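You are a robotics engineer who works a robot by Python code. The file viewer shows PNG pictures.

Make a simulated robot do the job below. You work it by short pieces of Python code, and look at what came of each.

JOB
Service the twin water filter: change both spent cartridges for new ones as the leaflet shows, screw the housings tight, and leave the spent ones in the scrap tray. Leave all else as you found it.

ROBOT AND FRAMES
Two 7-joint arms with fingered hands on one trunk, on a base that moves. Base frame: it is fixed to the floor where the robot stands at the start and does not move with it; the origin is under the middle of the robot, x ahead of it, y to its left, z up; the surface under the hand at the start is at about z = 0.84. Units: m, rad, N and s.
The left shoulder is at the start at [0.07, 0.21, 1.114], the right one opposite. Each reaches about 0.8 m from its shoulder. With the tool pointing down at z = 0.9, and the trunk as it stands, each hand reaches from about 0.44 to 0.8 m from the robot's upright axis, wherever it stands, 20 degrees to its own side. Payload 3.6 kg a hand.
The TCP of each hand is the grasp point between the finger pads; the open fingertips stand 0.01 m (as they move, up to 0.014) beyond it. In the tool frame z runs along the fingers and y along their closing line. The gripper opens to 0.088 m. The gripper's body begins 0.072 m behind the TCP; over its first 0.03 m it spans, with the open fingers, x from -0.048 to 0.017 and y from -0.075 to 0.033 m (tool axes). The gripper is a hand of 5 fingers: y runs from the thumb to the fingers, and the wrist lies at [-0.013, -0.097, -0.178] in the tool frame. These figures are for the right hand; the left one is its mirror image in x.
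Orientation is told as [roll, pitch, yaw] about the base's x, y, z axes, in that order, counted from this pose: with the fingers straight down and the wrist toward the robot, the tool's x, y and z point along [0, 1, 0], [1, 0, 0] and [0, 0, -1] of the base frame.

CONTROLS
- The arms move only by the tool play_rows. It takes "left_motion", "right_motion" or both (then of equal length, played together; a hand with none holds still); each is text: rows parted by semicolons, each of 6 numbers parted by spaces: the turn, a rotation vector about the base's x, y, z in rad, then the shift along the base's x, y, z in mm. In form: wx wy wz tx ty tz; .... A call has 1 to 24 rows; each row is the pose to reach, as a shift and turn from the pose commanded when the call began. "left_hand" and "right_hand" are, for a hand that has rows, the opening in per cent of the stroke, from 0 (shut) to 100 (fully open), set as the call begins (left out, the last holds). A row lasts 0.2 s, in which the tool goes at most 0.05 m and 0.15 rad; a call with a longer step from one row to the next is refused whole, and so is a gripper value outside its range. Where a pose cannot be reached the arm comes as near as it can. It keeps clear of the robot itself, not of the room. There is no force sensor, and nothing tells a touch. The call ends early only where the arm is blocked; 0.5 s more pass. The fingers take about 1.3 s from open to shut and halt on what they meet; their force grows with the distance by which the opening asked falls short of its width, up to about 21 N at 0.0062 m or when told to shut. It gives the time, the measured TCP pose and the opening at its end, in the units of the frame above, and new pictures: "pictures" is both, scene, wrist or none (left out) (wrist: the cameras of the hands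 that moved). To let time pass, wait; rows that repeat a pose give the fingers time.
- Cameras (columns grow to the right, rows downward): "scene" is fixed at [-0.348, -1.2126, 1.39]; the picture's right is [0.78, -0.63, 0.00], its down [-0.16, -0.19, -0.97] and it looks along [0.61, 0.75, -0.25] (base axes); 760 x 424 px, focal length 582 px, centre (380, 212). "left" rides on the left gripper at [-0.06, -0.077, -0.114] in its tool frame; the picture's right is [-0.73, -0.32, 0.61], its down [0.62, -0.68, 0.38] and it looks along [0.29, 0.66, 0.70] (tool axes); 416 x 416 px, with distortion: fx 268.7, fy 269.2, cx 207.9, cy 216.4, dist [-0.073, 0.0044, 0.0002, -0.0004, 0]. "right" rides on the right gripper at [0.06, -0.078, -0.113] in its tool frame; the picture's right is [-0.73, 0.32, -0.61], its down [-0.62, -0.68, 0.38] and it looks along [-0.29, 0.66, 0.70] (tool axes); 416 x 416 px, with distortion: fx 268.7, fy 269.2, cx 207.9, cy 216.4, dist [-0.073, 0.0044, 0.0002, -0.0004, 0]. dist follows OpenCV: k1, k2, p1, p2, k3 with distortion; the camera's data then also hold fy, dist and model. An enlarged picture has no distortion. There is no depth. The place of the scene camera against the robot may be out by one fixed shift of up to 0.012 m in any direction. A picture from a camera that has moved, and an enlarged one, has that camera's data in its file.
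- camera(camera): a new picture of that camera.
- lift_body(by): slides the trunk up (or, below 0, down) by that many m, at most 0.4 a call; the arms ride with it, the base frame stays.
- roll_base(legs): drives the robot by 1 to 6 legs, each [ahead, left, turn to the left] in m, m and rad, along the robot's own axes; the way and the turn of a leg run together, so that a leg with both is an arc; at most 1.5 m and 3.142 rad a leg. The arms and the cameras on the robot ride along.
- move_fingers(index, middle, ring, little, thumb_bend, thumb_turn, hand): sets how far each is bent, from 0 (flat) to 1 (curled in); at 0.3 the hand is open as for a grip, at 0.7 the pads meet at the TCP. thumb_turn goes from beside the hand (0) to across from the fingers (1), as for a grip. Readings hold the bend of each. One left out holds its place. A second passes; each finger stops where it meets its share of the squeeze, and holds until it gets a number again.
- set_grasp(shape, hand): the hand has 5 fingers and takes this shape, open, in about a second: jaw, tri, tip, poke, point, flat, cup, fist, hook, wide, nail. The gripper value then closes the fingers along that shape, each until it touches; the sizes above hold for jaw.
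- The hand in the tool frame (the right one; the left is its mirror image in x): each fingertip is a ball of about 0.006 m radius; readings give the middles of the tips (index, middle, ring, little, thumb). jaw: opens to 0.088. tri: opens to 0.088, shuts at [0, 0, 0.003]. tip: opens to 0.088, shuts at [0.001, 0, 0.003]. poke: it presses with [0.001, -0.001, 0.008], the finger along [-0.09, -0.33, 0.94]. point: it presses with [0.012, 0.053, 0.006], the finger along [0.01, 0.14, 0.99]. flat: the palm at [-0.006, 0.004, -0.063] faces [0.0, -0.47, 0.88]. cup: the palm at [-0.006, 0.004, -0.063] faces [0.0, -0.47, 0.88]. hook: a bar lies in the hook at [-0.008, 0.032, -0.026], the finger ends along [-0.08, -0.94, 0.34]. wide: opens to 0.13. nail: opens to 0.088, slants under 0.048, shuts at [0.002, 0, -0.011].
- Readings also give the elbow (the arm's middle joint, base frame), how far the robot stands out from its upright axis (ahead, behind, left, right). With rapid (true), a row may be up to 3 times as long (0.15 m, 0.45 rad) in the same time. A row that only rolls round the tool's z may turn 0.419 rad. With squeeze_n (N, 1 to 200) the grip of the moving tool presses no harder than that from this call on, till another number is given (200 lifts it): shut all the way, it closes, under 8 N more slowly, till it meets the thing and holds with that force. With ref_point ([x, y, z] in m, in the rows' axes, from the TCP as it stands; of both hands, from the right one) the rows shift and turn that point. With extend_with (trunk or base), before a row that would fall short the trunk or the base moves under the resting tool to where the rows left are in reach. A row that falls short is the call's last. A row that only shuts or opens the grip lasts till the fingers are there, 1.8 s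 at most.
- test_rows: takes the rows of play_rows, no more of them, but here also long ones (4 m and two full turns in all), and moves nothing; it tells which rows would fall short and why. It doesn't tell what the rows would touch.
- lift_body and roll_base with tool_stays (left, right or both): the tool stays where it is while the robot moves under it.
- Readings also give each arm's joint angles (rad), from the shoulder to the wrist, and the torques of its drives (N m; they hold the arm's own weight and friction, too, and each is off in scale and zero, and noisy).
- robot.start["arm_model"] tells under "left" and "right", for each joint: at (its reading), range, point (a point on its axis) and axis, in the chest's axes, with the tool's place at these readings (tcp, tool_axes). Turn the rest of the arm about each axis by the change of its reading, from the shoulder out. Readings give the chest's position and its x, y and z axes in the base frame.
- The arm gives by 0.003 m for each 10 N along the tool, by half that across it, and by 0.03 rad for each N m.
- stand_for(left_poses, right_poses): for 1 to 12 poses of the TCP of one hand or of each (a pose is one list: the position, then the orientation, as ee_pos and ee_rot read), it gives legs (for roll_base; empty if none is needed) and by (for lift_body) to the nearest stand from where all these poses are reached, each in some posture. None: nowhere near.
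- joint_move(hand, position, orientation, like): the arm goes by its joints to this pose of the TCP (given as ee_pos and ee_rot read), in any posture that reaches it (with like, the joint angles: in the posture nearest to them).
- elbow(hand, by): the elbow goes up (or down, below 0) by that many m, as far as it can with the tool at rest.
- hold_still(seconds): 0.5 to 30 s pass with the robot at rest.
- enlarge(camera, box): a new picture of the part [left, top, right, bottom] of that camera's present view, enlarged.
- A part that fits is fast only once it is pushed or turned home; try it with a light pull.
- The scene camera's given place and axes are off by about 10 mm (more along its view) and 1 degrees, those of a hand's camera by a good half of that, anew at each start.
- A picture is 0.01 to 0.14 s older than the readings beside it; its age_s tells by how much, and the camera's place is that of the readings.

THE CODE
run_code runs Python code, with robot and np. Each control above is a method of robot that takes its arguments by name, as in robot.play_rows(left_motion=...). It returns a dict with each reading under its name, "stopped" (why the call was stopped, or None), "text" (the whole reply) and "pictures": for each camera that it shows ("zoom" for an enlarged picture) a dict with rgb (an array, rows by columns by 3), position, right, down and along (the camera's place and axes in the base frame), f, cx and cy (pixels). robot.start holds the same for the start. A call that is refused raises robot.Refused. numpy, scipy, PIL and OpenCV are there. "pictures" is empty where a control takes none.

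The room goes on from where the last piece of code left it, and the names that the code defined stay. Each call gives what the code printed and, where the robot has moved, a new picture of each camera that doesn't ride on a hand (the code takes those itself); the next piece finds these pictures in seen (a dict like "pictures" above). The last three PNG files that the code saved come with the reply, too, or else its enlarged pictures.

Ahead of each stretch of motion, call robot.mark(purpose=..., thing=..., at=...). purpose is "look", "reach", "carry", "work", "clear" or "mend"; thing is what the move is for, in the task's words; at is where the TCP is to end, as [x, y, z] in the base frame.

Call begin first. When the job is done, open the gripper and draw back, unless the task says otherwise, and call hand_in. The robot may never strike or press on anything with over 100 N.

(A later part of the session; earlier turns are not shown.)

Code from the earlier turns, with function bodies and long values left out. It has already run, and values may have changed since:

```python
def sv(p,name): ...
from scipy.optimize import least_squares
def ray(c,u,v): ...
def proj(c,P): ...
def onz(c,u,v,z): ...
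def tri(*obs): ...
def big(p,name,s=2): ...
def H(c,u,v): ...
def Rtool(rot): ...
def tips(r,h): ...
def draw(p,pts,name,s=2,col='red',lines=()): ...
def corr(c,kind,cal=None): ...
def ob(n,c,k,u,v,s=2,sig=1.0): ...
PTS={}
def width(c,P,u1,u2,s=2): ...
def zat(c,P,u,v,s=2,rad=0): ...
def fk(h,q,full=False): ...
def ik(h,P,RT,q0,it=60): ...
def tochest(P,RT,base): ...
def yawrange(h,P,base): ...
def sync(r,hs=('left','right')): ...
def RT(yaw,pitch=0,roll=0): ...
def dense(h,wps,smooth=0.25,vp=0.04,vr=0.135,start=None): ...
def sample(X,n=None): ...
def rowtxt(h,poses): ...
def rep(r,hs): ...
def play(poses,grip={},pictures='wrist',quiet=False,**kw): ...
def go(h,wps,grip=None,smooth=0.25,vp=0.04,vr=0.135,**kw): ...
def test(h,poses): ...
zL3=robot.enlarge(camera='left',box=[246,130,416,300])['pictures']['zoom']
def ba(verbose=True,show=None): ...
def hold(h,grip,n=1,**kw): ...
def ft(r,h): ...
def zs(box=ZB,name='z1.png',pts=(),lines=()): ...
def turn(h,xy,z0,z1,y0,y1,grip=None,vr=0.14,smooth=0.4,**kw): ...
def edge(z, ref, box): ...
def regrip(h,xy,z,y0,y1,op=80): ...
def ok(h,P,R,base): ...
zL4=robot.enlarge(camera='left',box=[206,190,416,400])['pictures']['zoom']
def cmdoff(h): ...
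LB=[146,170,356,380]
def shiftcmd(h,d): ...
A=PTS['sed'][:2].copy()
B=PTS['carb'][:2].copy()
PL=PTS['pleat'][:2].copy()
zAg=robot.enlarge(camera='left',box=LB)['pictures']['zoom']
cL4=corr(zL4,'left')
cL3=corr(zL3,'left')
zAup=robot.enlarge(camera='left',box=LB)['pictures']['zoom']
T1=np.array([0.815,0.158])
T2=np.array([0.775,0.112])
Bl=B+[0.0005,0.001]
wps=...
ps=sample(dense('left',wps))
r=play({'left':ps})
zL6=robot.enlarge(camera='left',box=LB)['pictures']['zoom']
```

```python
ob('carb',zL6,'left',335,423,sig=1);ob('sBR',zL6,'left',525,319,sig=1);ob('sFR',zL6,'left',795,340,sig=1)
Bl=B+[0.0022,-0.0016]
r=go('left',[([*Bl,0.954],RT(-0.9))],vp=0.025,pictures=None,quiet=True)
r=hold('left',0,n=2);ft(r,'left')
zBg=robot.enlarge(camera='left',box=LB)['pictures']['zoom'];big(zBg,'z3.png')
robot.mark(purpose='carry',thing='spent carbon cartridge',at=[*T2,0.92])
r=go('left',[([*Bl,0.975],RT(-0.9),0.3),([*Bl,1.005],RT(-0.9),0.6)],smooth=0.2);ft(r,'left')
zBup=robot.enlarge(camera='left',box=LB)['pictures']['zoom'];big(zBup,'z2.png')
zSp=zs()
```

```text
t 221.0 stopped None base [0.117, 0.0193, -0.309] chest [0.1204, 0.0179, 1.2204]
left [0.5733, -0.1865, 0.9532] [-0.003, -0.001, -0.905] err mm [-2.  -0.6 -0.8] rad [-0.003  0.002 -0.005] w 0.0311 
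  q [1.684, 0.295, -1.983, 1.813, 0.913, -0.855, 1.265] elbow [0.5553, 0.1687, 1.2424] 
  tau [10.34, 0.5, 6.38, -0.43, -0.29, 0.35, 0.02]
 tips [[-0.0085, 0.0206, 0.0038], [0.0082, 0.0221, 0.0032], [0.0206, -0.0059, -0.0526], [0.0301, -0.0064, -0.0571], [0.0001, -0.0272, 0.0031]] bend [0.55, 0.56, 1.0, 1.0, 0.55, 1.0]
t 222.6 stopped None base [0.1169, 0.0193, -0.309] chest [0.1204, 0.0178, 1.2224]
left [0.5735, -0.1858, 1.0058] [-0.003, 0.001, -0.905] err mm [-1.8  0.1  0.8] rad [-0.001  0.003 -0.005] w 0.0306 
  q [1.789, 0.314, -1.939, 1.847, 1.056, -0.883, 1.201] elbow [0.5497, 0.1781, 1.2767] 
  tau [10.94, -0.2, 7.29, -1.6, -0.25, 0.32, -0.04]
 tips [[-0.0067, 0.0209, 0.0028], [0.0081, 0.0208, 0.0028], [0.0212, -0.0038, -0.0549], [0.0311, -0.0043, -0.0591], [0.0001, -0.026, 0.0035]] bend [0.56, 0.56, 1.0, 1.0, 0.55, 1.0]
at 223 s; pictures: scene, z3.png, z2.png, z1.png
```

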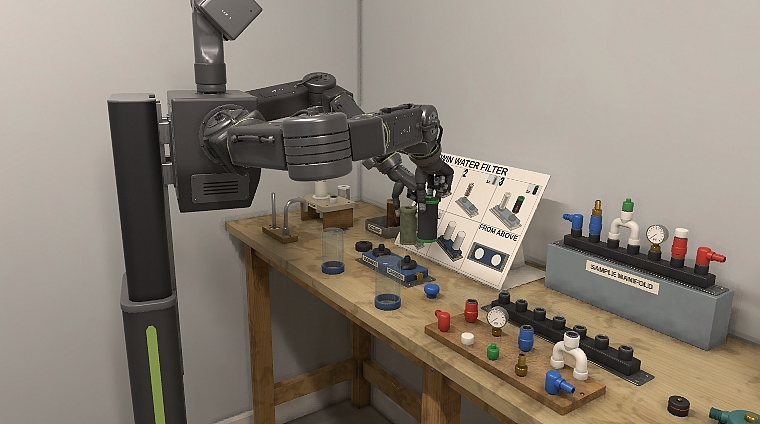

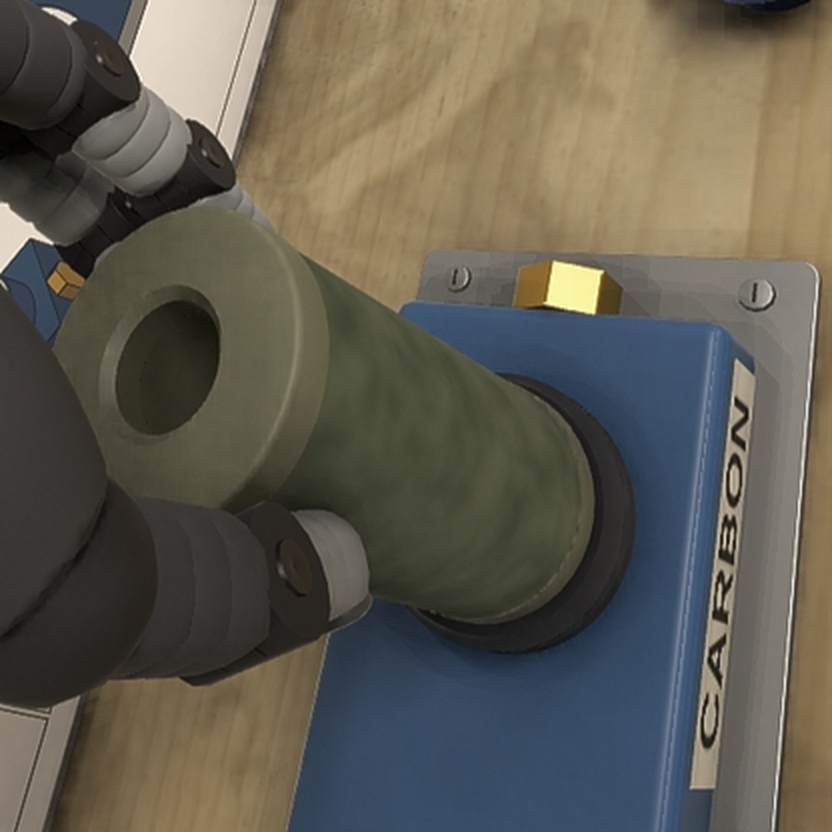

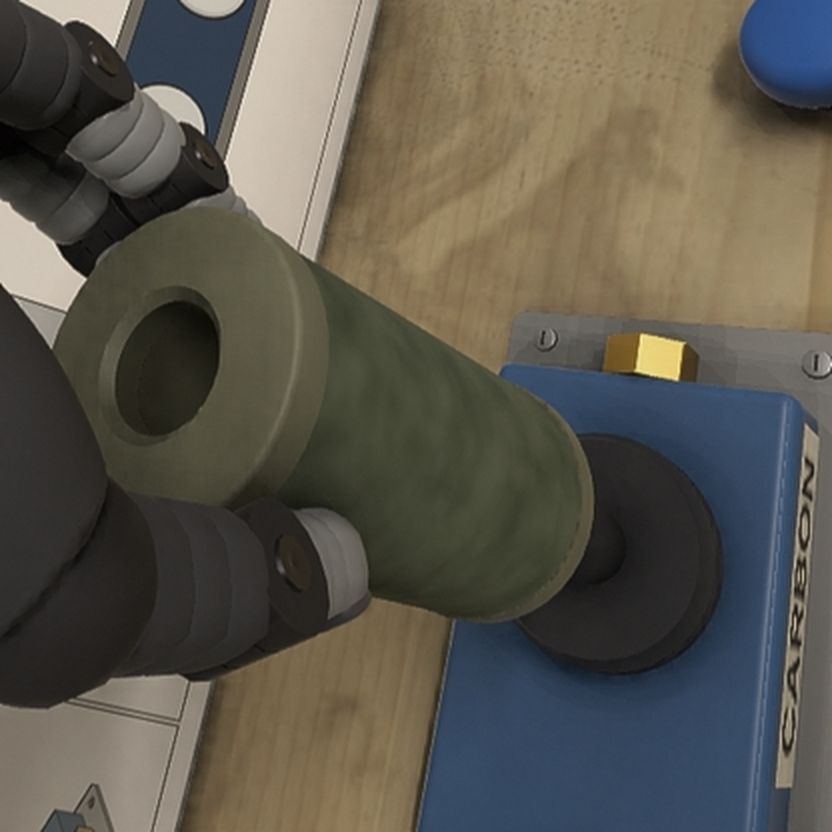

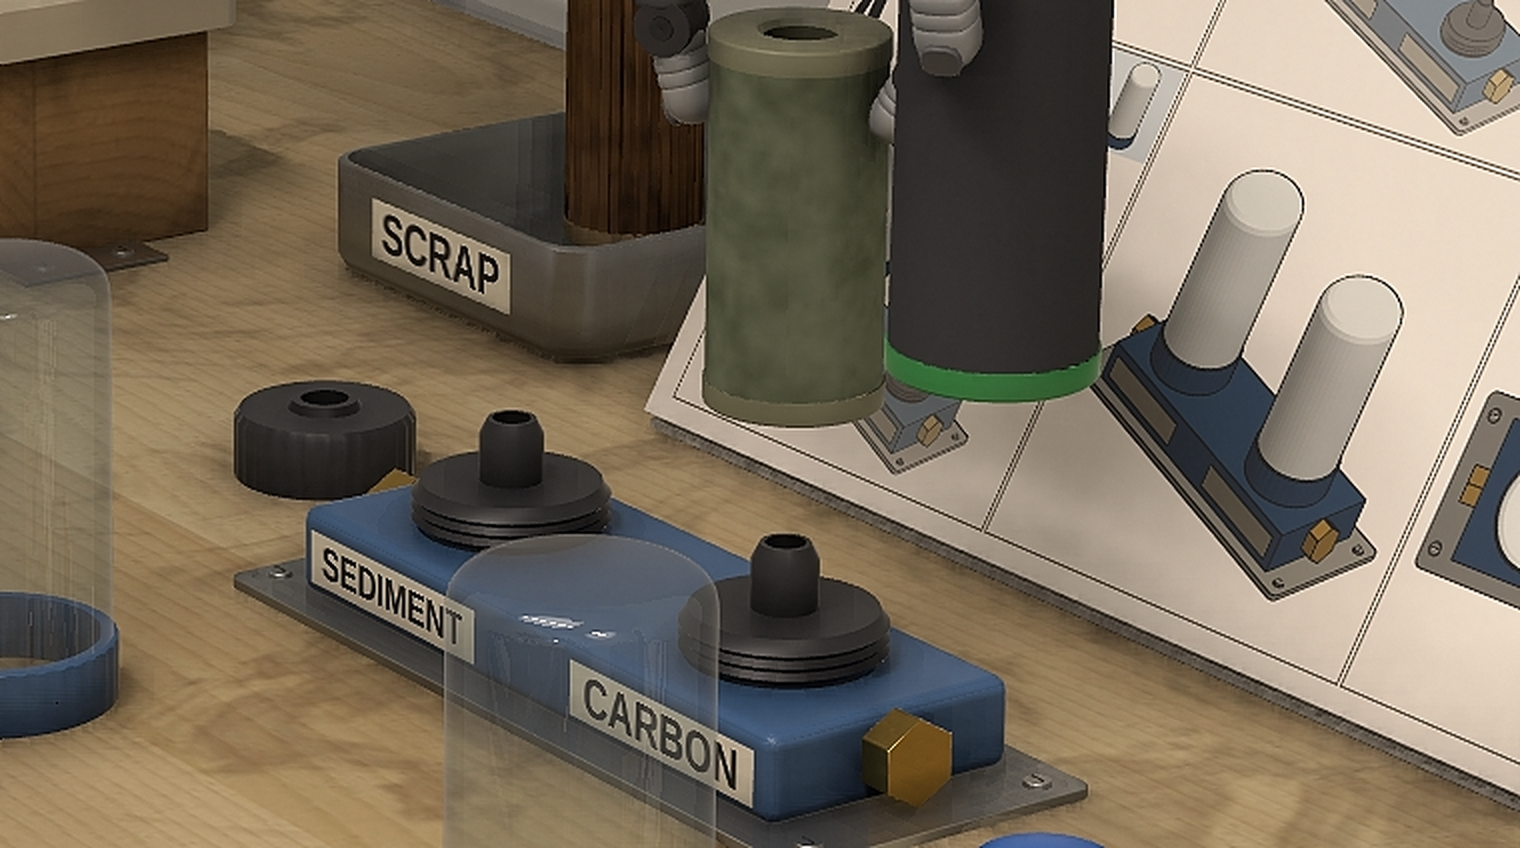

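```python
T2=np.array([0.772,0.113])
wps=[([0.62,0.0,1.015],RT(-0.6)),([0.69,0.10,1.01],RT(-0.4)),([*T2,0.99],RT(-0.3)),([*T2,0.94],RT(-0.3),0.6),([*T2,0.9185],RT(-0.3),0.25)]
ps=sample(dense('left',wps));test('left',ps)
r=play({'left':ps});ft(r,'left');print(r['stands out'])
big(r['pictures']['left'],'z2.png');z=zs(box=[340,160,466,270])
```

```text
every row is in reach
left fingertips at the last pose, as now bent (base frame): [[0.789, 0.099, 0.915], [0.794, 0.114, 0.915], [0.774, 0.134, 0.973], [0.777, 0.143, 0.977], [0.746, 0.12, 0.915]]
t 226.0 stopped None base [0.1169, 0.0193, -0.309] chest [0.1209, 0.0179, 1.2231]
left [0.7714, 0.1126, 0.92] [0.0, -0.003, -0.304] err mm [-0.6 -0.4  1.5] rad [-0.001 -0.003 -0.004] w 0.03 
  q [1.679, 0.923, -2.128, 1.635, 0.953, -0.675, 1.121] elbow [0.5118, 0.3573, 1.2285] 
  tau [9.29, -1.61, 6.27, -0.99, -0.24, 0.25, 0.0]
 tips [[-0.0072, 0.0212, 0.0029], [0.0076, 0.0208, 0.0033], [0.0212, -0.0038, -0.0549], [0.0311, -0.0043, -0.0591], [0.0001, -0.026, 0.0035]] bend [0.56, 0.56, 1.0, 1.0, 0.55, 1.0]
[0.647, 0.267, 0.515, 0.577]
at 226 s; pictures: scene, z2.png, z1.png
```

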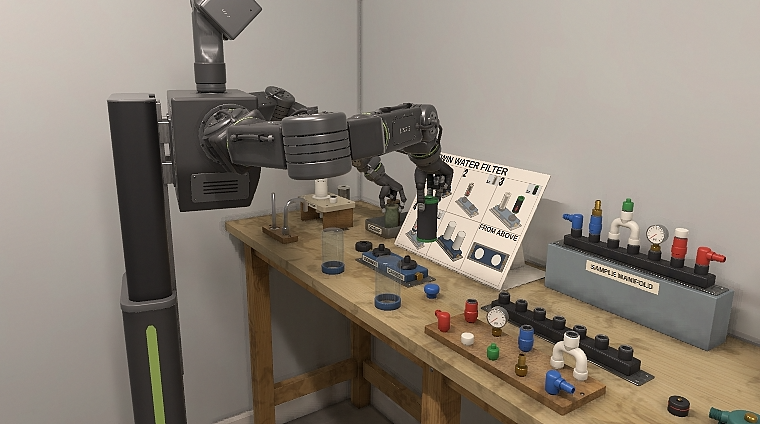

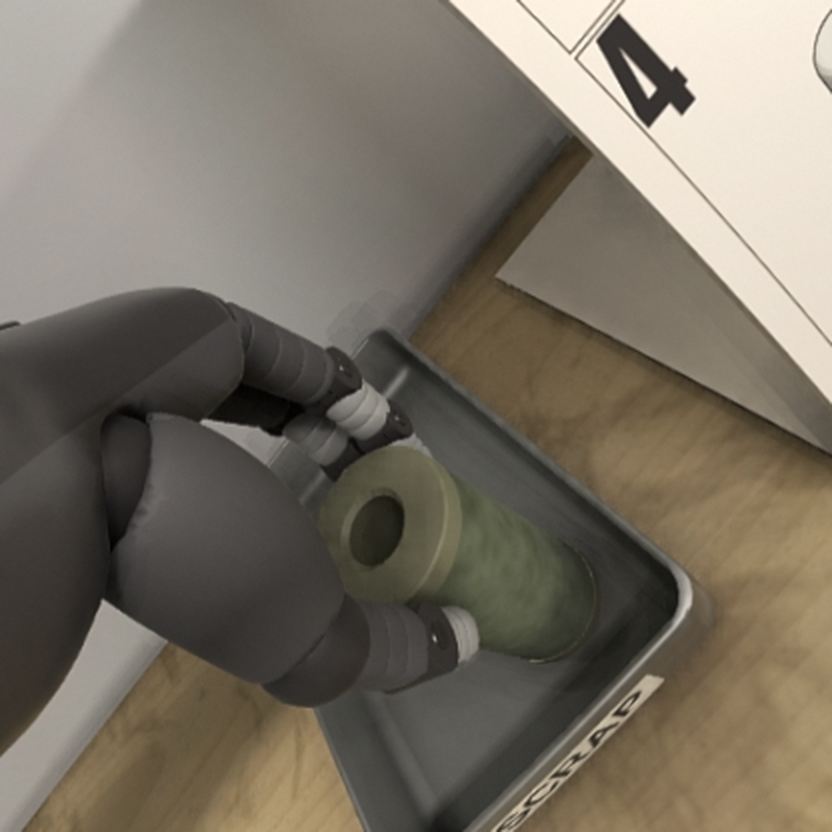

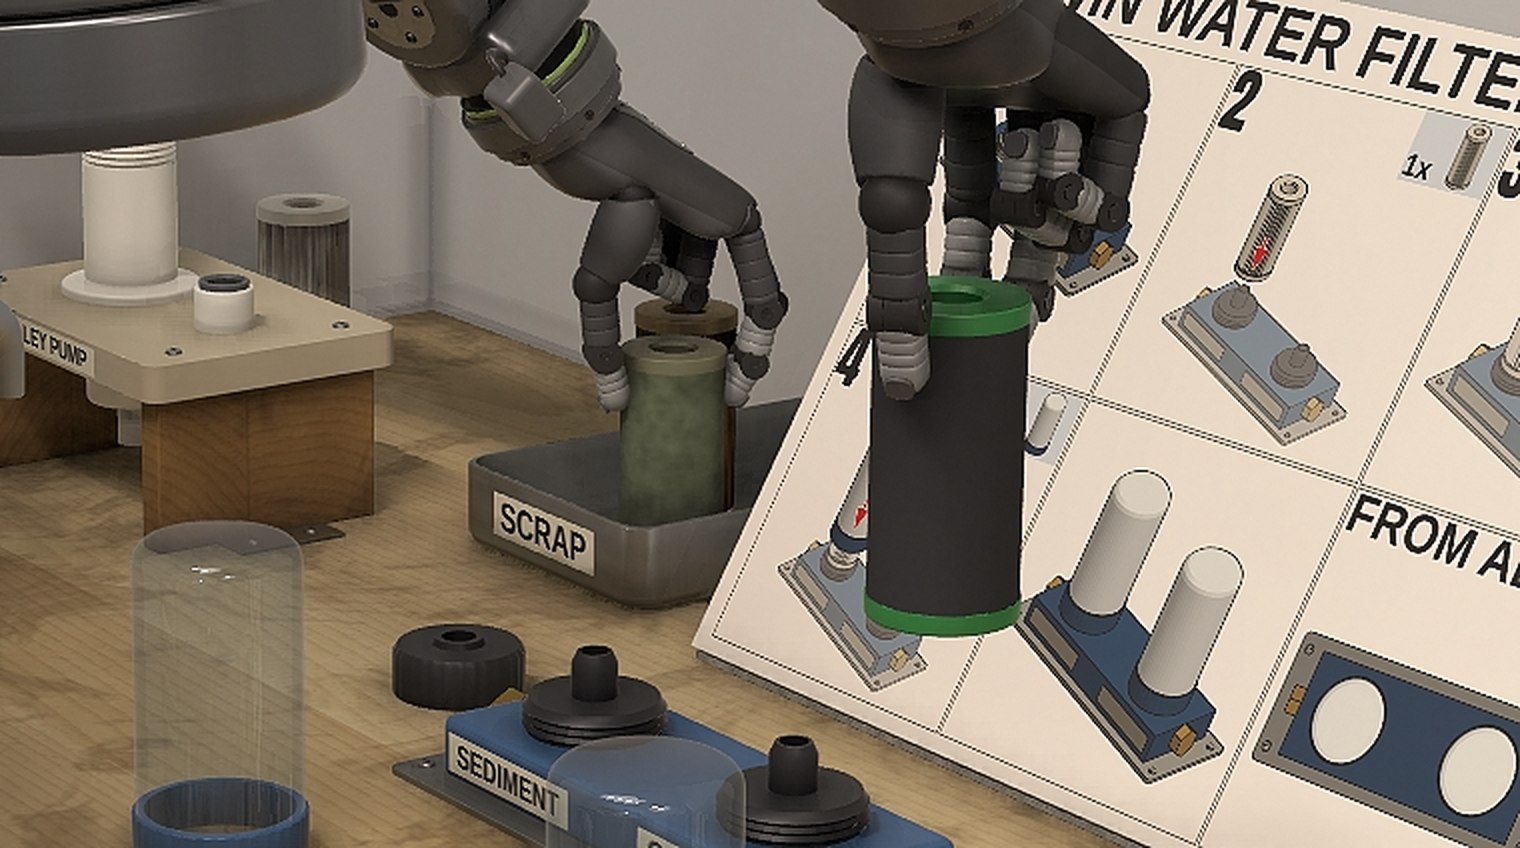

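```python
robot.mark(purpose='clear',thing='spent carbon cartridge',at=[*T2,0.98])
r=hold('left',64,n=2,pictures=None,quiet=True)
robot.mark(purpose='reach',thing='new pleated sediment cartridge',at=[*PL,0.916])
wps=[([*T2,0.985],RT(-0.3),0.6),([0.80,0.25,1.015],RT(-0.15)),([*PL,1.005],RT(0.1),0.8),([*PL,0.97],RT(0.1),0.6)]
ps=sample(dense('left',wps));test('left',ps)
r=play({'left':ps});print(r['stands out'])
zL7=robot.enlarge(camera='left',box=LB)['pictures']['zoom'];draw(corr(zL7,'left'),[PTS['pleat']],'z2.png')
z=zs(box=[300,150,426,260]);big(r['pictures']['left'],'z3.png')
```

```text
every row is in reach
left fingertips at the last pose, as now bent (base frame): [[0.846, 0.425, 0.967], [0.845, 0.438, 0.966], [0.804, 0.449, 1.016], [0.802, 0.458, 1.021], [0.777, 0.425, 0.966]]
t 232.9 stopped None base [0.1169, 0.0193, -0.309] chest [0.1208, 0.0193, 1.2217]
left [0.8125, 0.4265, 0.9699] [-0.002, -0.002, 0.098] err mm [-0.1 -2.4 -0.1] rad [-0.002 -0.002 -0.002] w 0.0573 
  q [1.785, 1.325, -2.11, 1.222, 1.485, -0.661, 0.412] elbow [0.4293, 0.4467, 1.2293] 
  tau [7.14, -3.38, 6.42, -1.11, -0.09, 0.48, 0.01]
[0.595, 0.267, 0.652, 0.576]
at 233 s; pictures: scene, z2.png, z1.png, z3.png
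```

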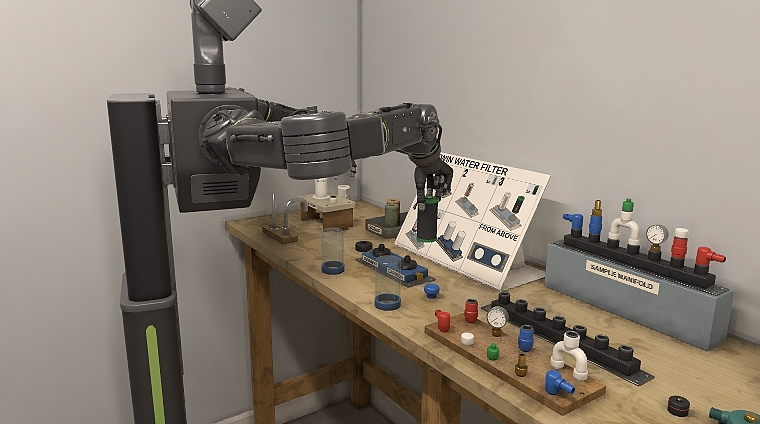

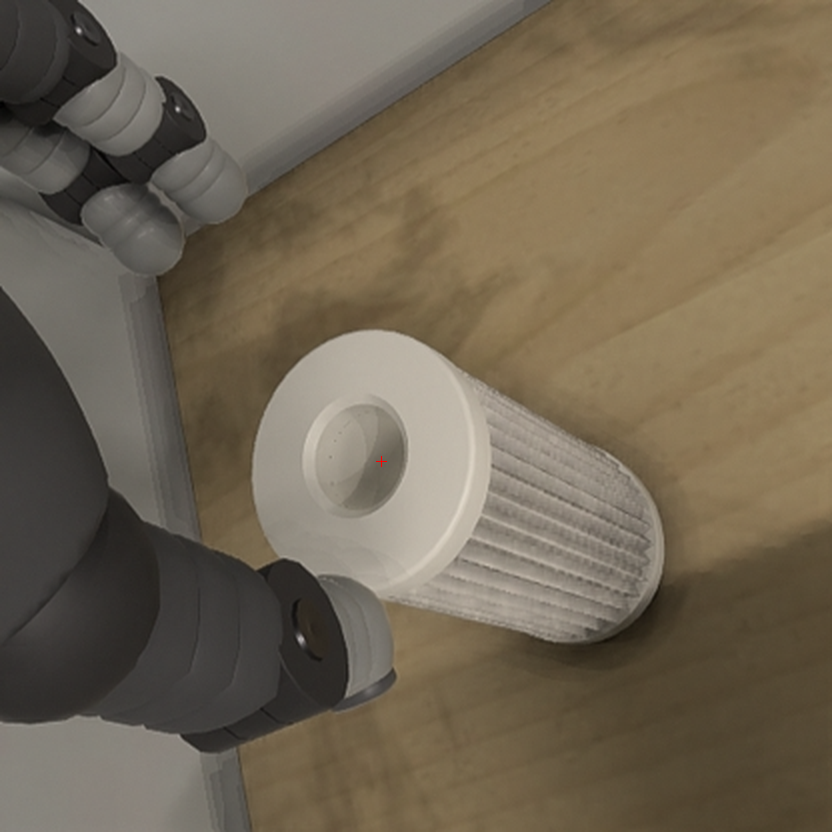

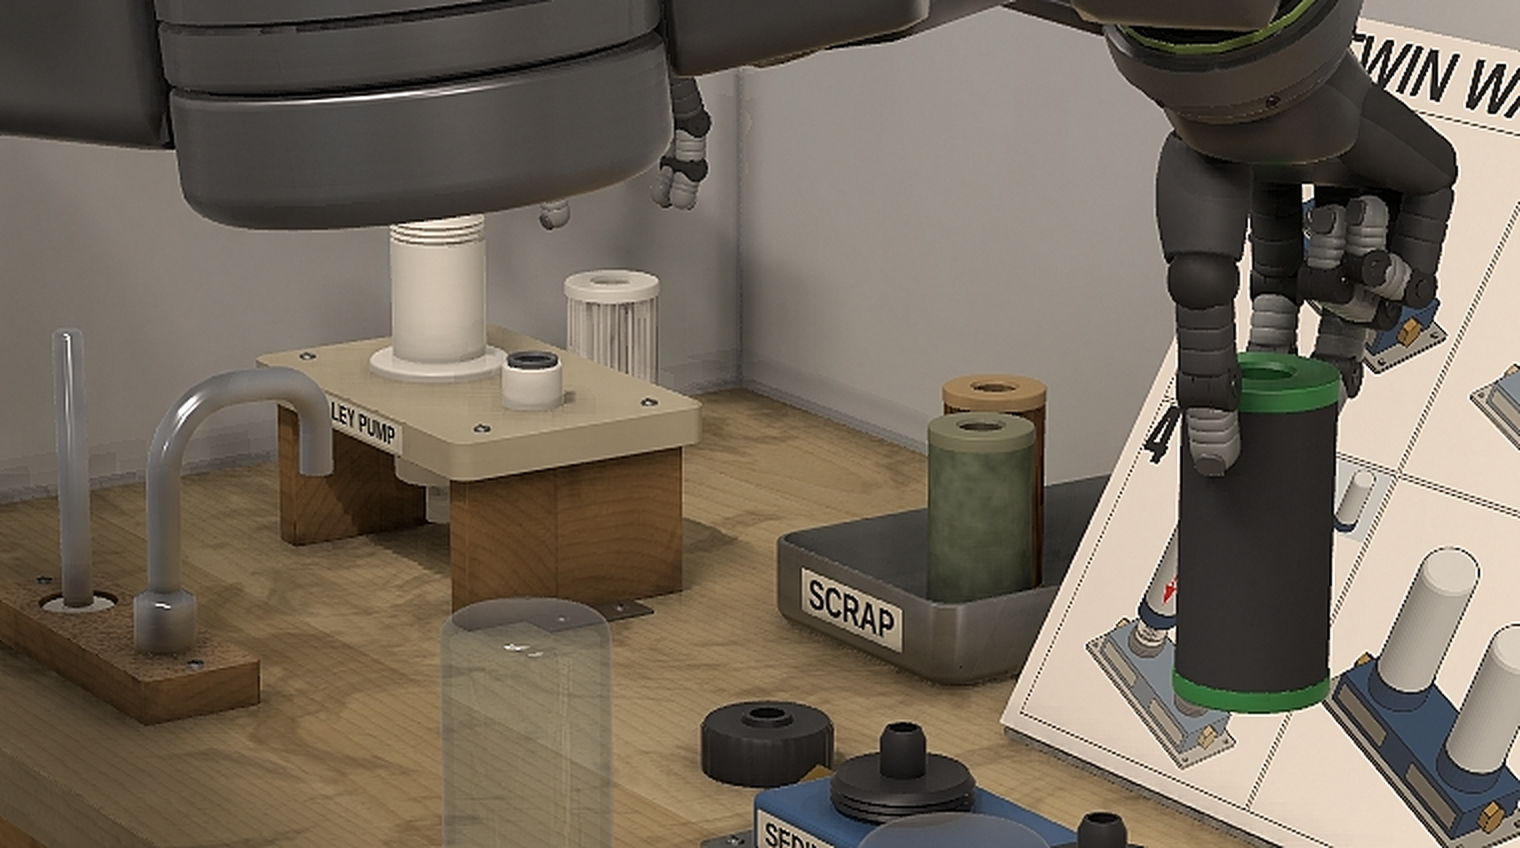

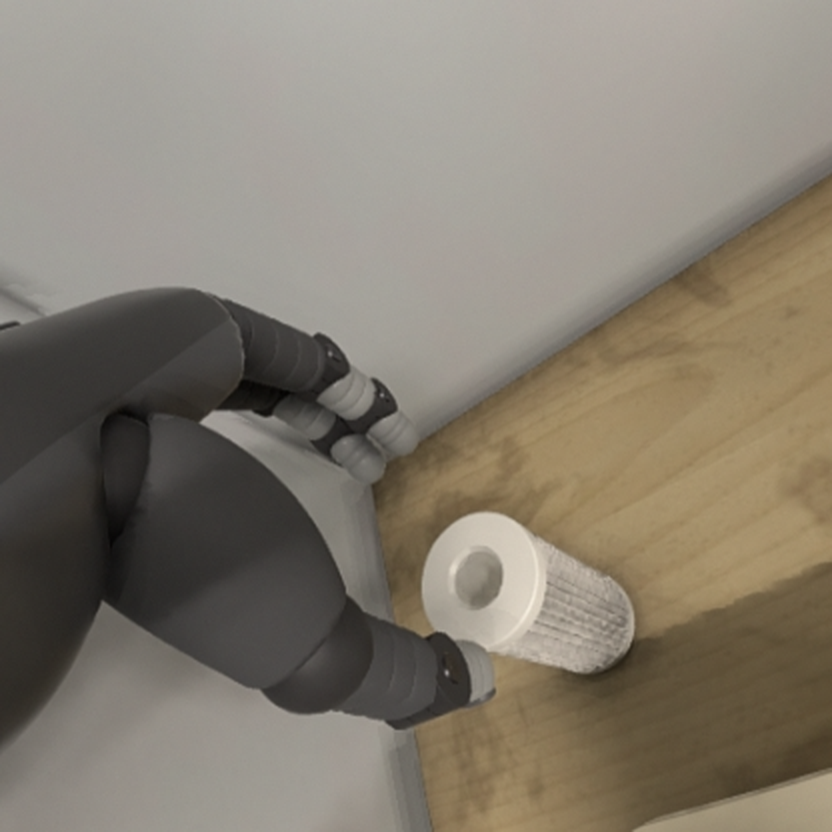

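```python
ob('pleat',zL7,'left',355,455,sig=1)
ba(show=['carb','sed','pleat'])
print(onz(corr(zL7,'left'),355/2,455/2,0.9304))
PLn=onz(corr(zL7,'left'),355/2,455/2,0.9304)[:2]
tgt=PLn+0.002*np.array([np.cos(.1),np.sin(.1)])-np.array([-0.0003,-0.002])
print(tgt)
r=go('left',[([*tgt,0.95],RT(0.1),0.6),([*tgt,0.916],RT(0.1))],grip=68,vp=0.025,pictures=None)
r=hold('left',0,n=2);ft(r,'left')
zPg=robot.enlarge(camera='left',box=LB)['pictures']['zoom'];big(zPg,'z2.png')
z=zs(box=[300,150,426,260])
```

```text
scene [ 0.001   0.0089  0.0033 -0.0128 -0.0008 -0.0114]
left [ 0.0024  0.0019  0.0098  0.013  -0.0101 -0.0051]
right [ 0.0043  0.0008 -0.0021 -0.0028  0.0072  0.003 ]
carb [ 0.5732 -0.1842  0.9682] [0.4 0.4 0.6]
pleat [0.816  0.433  0.9294] [1.2 1.3 1.5]
sed [ 0.5802 -0.0727  0.9683] [0.4 0.5 0.6]
big res [('R0l', 'scene', array([-0.7,  1.6])), ('R0t', 'right', array([-0.6, -2.9]))] rms 0.44284821076130076
[0.81579651 0.43292667 0.9304    ]
[0.81808652 0.43512633]
t 234.3 stopped None base [0.1169, 0.0193, -0.309] chest [0.1209, 0.0193, 1.2217]
left [0.8188, 0.4341, 0.9149] [-0.002, -0.002, 0.097] err mm [ 0.7 -1.  -1.1] rad [-0.002 -0.002 -0.003] w 0.0606 
  q [1.602, 1.248, -2.103, 1.091, 1.602, -0.504, 0.347] elbow [0.448, 0.434, 1.2126] 
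  tau [6.91, -1.21, 5.24, -2.24, -0.02, 0.59, -0.01]
t 236.1 stopped None base [0.1169, 0.0193, -0.309] chest [0.1209, 0.0193, 1.2217]
left [0.8189, 0.4343, 0.915] [-0.002, -0.002, 0.097] err mm [ 0.8 -0.8 -1. ] rad [-0.002 -0.002 -0.003] w 0.0293 
  q [1.602, 1.248, -2.103, 1.091, 1.6, -0.504, 0.349] elbow [0.448, 0.434, 1.2126] 
  tau [7.25, -0.96, 5.33, -2.12, 0.01, 0.58, 0.0]
 tips [[-0.0065, 0.0212, 0.0036], [0.0073, 0.0202, 0.0032], [0.0209, -0.0056, -0.0498], [0.0297, -0.0053, -0.0551], [0.0002, -0.0267, 0.0026]] bend [0.55, 0.57, 0.98, 0.99, 0.55, 1.0]
at 236 s; pictures: scene, z2.png, z1.png
```

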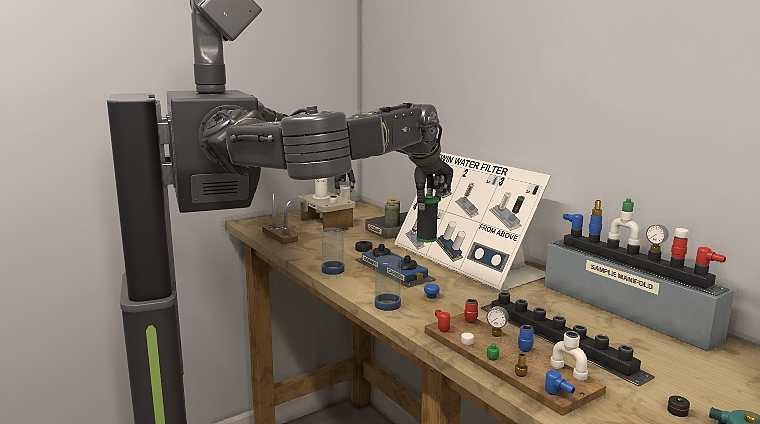

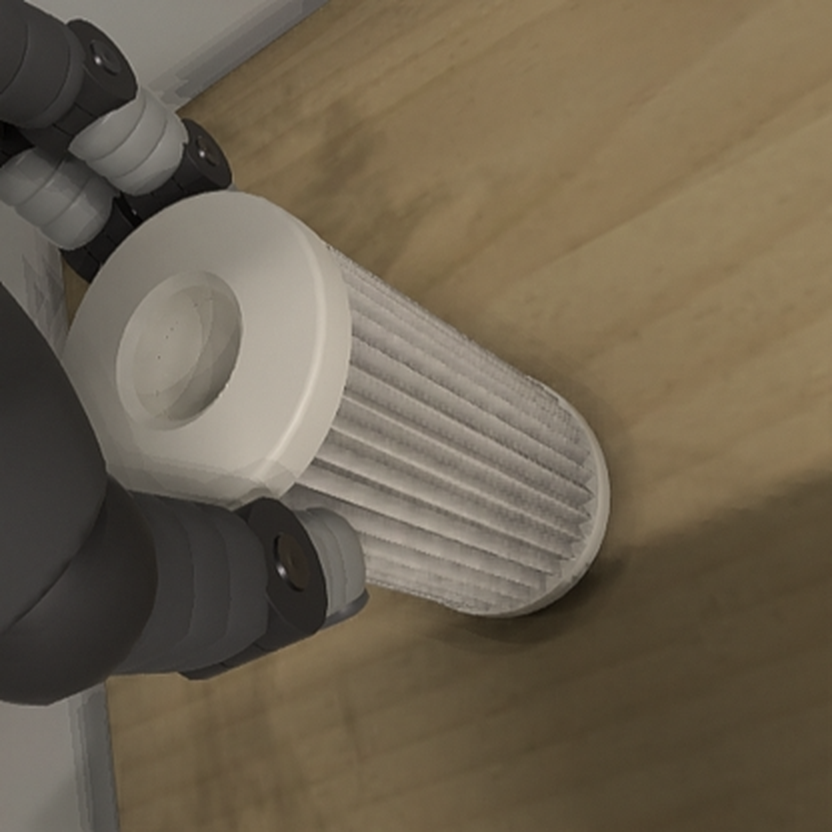

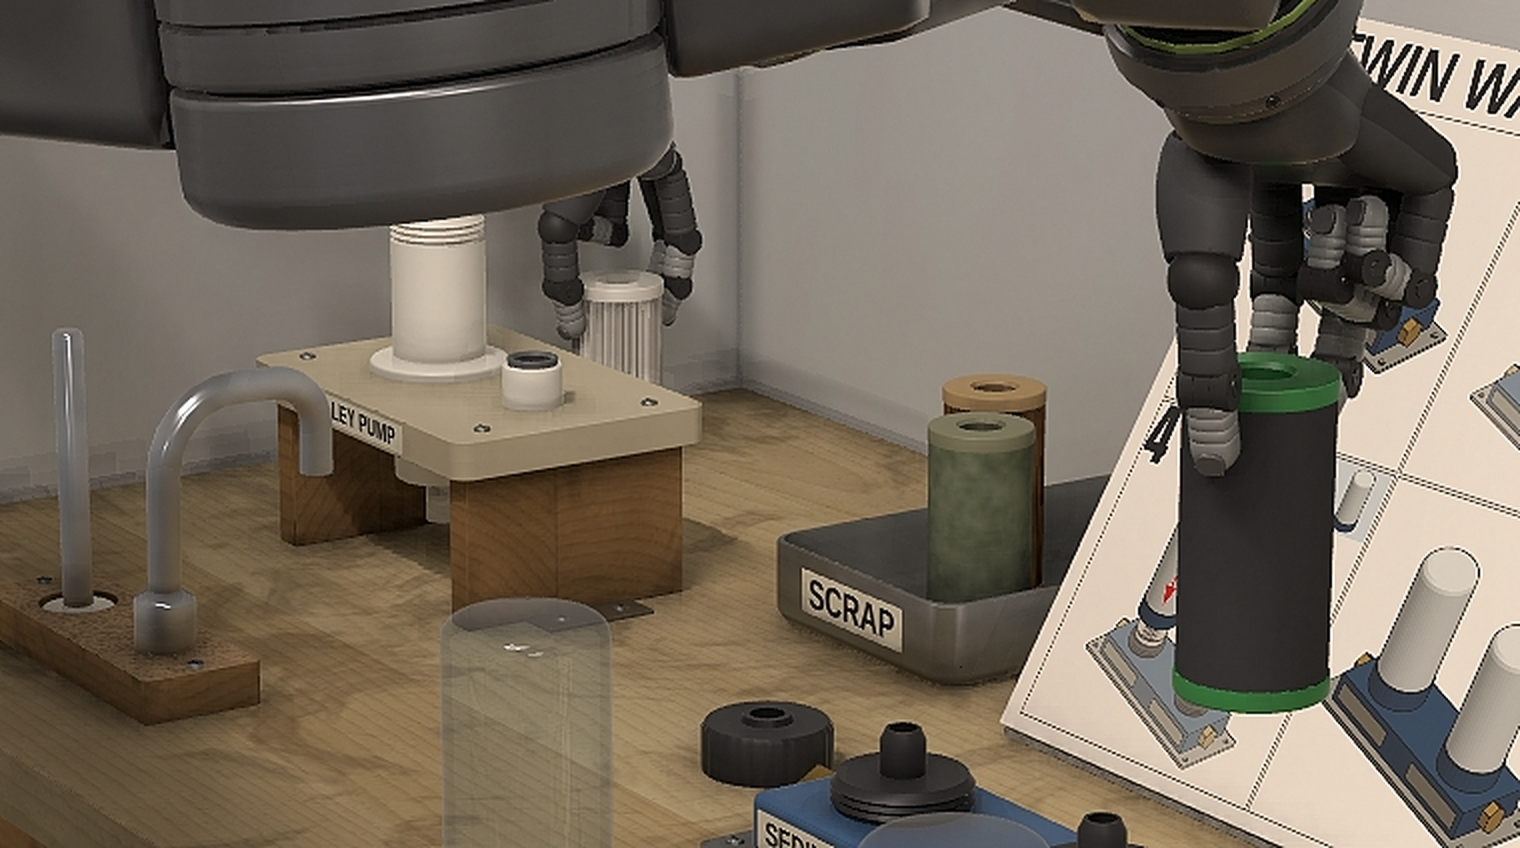

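```python
A=PTS['sed'][:2].copy();B=PTS['carb'][:2].copy()
robot.mark(purpose='carry',thing='new pleated sediment cartridge',at=[*A,0.953])
yw=-0.7;ty=np.array([np.cos(yw),np.sin(yw)]);tx=np.array([-np.sin(yw),np.cos(yw)])
At=A+0.003*ty+0.001*tx+np.array([0.001,0.0012])
wps=[([*tgt,0.94],RT(0.1),0.5),([*tgt,1.045],RT(0.1)),([0.79,0.27,1.055],RT(-0.15)),([0.67,0.10,1.045],RT(-0.45)),([*At,1.02],RT(yw)),([*At,0.98],RT(yw),0.5)]
ps=sample(dense('left',wps));test('left',ps)
r=play({'left':ps});ft(r,'left');rP=r
zPa=robot.enlarge(camera='left',box=LB)['pictures']['zoom'];big(zPa,'z2.png')
zPs=zs()
```

```text
every row is in reach
left fingertips at the last pose, as now bent (base frame): [[0.596, -0.093, 0.977], [0.603, -0.081, 0.977], [0.592, -0.053, 1.029], [0.598, -0.046, 1.034], [0.564, -0.057, 0.976]]
t 241.6 stopped None base [0.1169, 0.0193, -0.309] chest [0.121, 0.0179, 1.2211]
left [0.5813, -0.0738, 0.9792] [-0.002, -0.002, -0.701] err mm [-2.9 -1.1 -0.8] rad [-0.003 -0.    -0.001] w 0.0277 
  q [1.742, 0.641, -1.984, 2.14, 0.84, -1.012, 1.389] elbow [0.5451, 0.276, 1.2561] 
  tau [9.25, -0.09, 6.18, -0.37, -0.39, 0.3, -0.05]
 tips [[-0.0083, 0.0217, 0.0026], [0.0068, 0.0197, 0.0033], [0.0212, -0.0036, -0.0556], [0.0305, -0.0037, -0.0605], [0.0002, -0.0267, 0.0026]] bend [0.56, 0.58, 1.0, 1.0, 0.55, 1.0]
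at 242 s; pictures: scene, z2.png, z1.png
```

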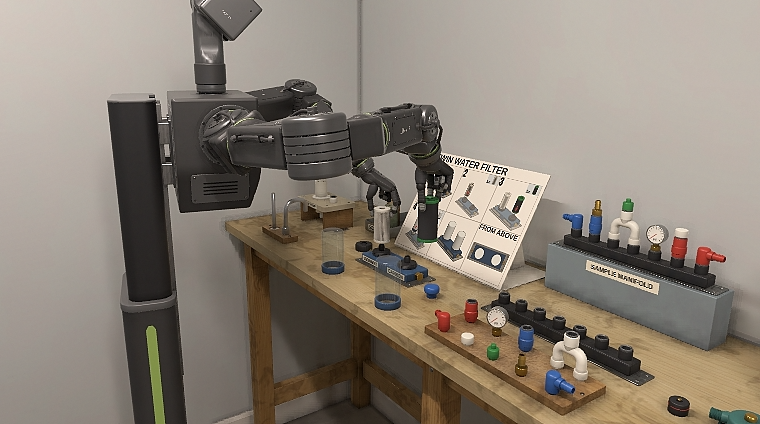

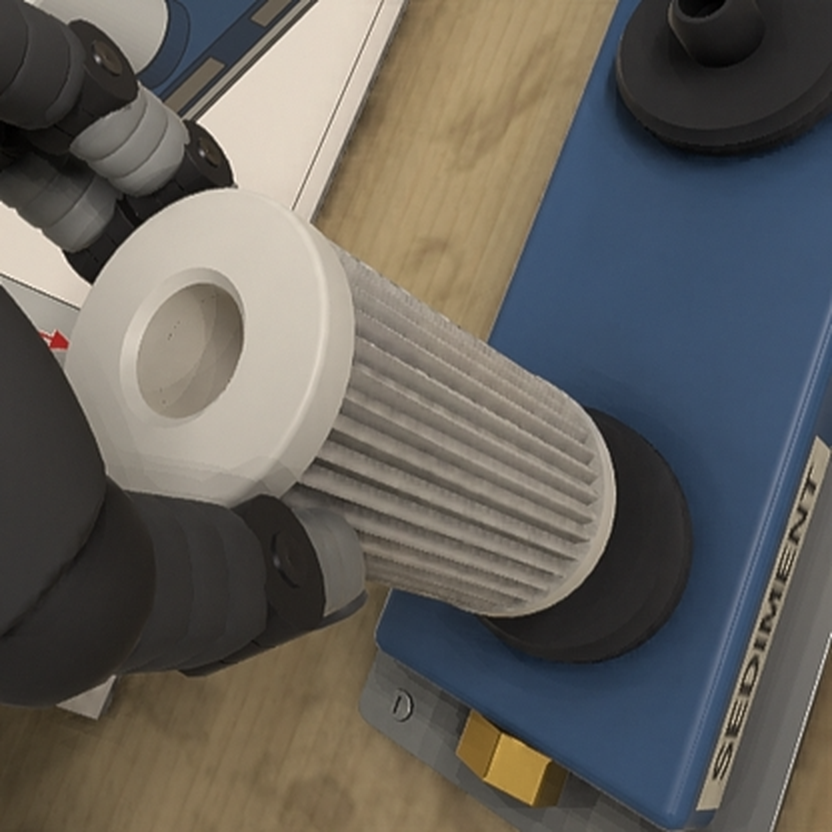

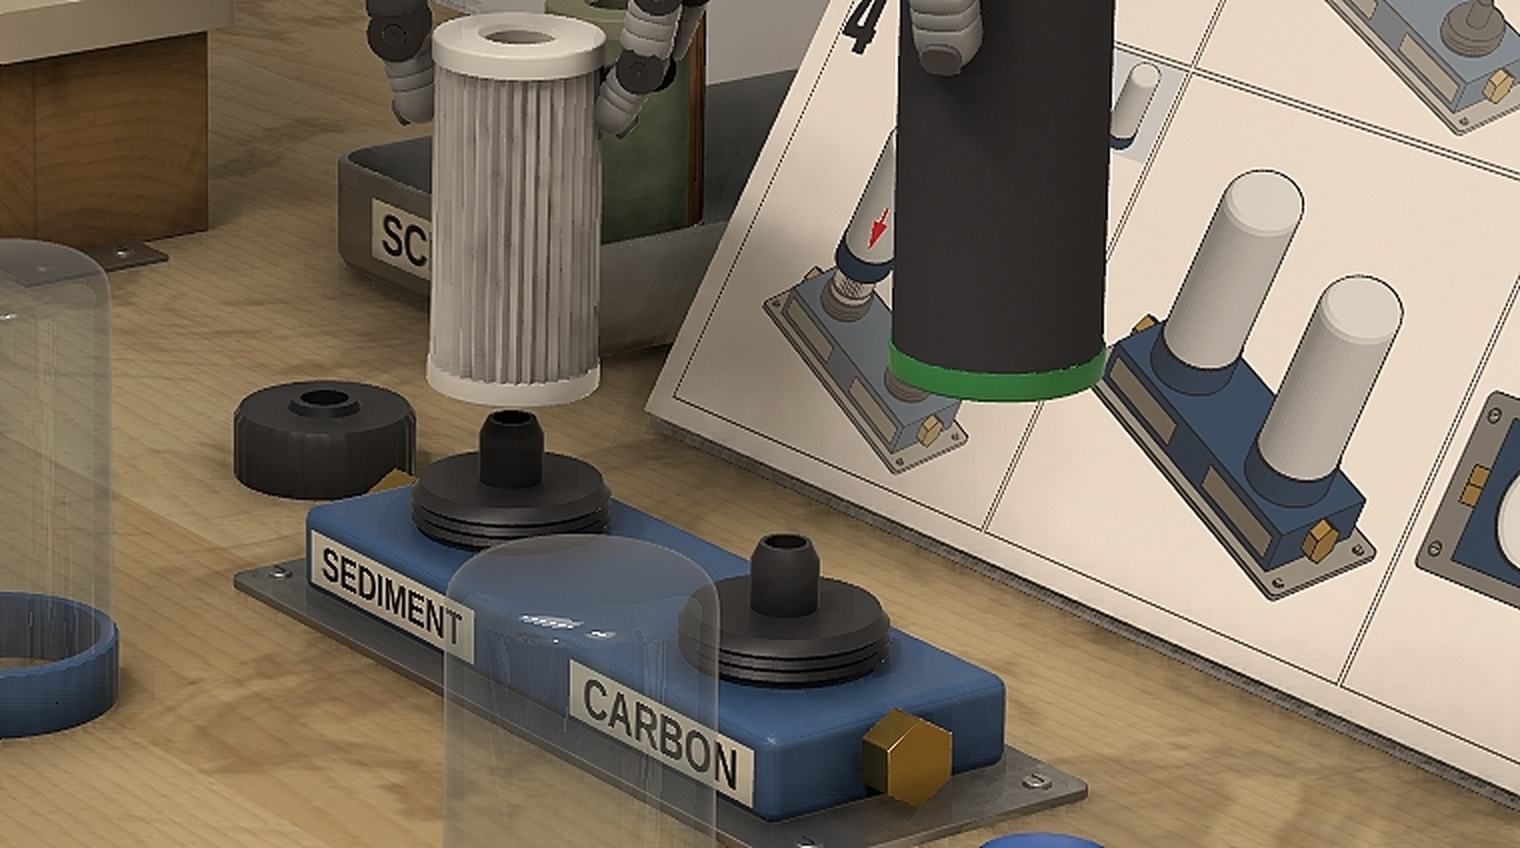

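```python
def fitc(c,pts,z,rad,x0):
    P=np.array([onz(c,u/2,v/2,z)[:2] for u,v in pts])
    s=least_squares(lambda x:np.linalg.norm(P-x,axis=1)-rad,x0);return s.x,np.abs(s.fun).max()
def circ(xy,z,rad): 
    a=np.linspace(0,2*np.pi,60);return np.c_[xy[0]+rad*np.cos(a),xy[1]+rad*np.sin(a),np.full(60,z)]
c=corr(zAg,'left')
a0=fitc(c,[(586,490),(570,555),(520,605),(470,613),(560,410)],0.879,0.0215,A);b0=fitc(c,[(627,500),(610,575),(560,625),(500,641),(440,625),(590,410)],0.8685,0.0245,A);print(a0,b0,a0[0]-b0[0])
c=corr(zPa,'left')
a1=fitc(c,[(615,500),(607,550),(570,597),(505,617),(600,440)],0.9057,0.0215,A);b1=fitc(c,[(692,530),(680,590),(640,640),(570,662),(510,645),(660,450)],0.8685,0.0245,A);print(a1,b1,a1[0]-b1[0])
print('top',onz(c,183/2,347/2,0.9947))
draw(c,[],'z2.png',lines=[circ(a1[0],0.9057,0.0215),circ(b1[0],0.8685,0.0245)])
cs=corr(zPs,'scene');print(proj(cs,[[*a1[0],0.9047],[*A,0.894],[*B,0.894]])*2, onz(cs,512/2,415/2,0.894),onz(cs,785/2,540/2,0.894))
```

```text
(array([ 0.58014263, -0.07295027]), np.float64(0.00032922840982473056)) (array([ 0.57990543, -0.07214487]), np.float64(0.0010185264809783809)) [ 0.0002372  -0.00080539]
(array([ 0.57991653, -0.07450714]), np.float64(0.0004183242599221301)) (array([ 0.58129021, -0.0727009 ]), np.float64(0.0013476760113628992)) [-0.00137368 -0.00180625]
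top [ 0.57947279 -0.07556434  0.9947    ]
[[515.27585695 381.28237253]
 [511.37045499 420.01819681]
 [784.62204886 544.7613373 ]] [ 0.58288063 -0.06972981  0.894     ] [ 0.57547016 -0.18173174  0.894     ]
at 242 s; pictures: z2.png
```

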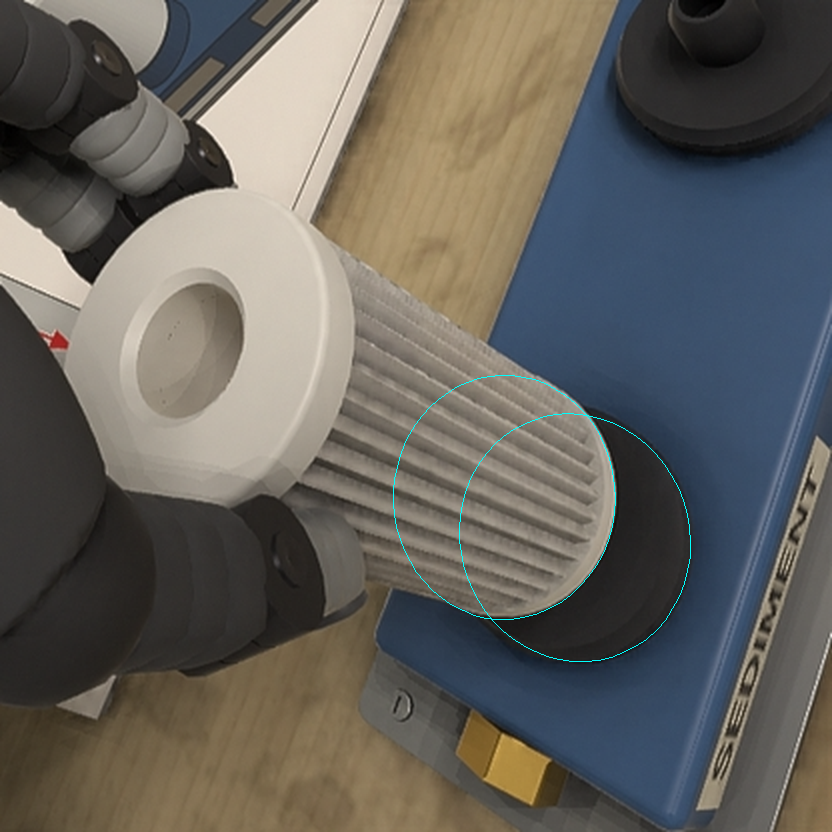

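```python
At2=At+np.array([0.0005,0.0015])
r=go('left',[([*At2,0.974],RT(yw),0.2),([*At2,0.952],RT(yw),0.15)],smooth=0.15);ft(r,'left')
zPb=robot.enlarge(camera='left',box=LB)['pictures']['zoom'];big(zPb,'z2.png')
z=zs()
```

```text
t 243.1 stopped None base [0.117, 0.0193, -0.309] chest [0.121, 0.0179, 1.2212]
left [0.5832, -0.0724, 0.9533] [-0.002, -0.002, -0.701] err mm [-1.5 -1.2  1.3] rad [-0.003 -0.    -0.001] w 0.0277 
  q [1.676, 0.635, -2.0, 2.119, 0.756, -1.0, 1.414] elbow [0.5475, 0.2748, 1.2359] 
  tau [8.41, -0.38, 5.58, 0.67, -0.27, 0.27, 0.03]
 tips [[-0.008, 0.021, 0.003], [0.0068, 0.0197, 0.0033], [0.0212, -0.0036, -0.0556], [0.0305, -0.0037, -0.0605], [0.0002, -0.0267, 0.0026]] bend [0.56, 0.58, 1.0, 1.0, 0.55, 1.0]
at 243 s; pictures: scene, z2.png, z1.png
```

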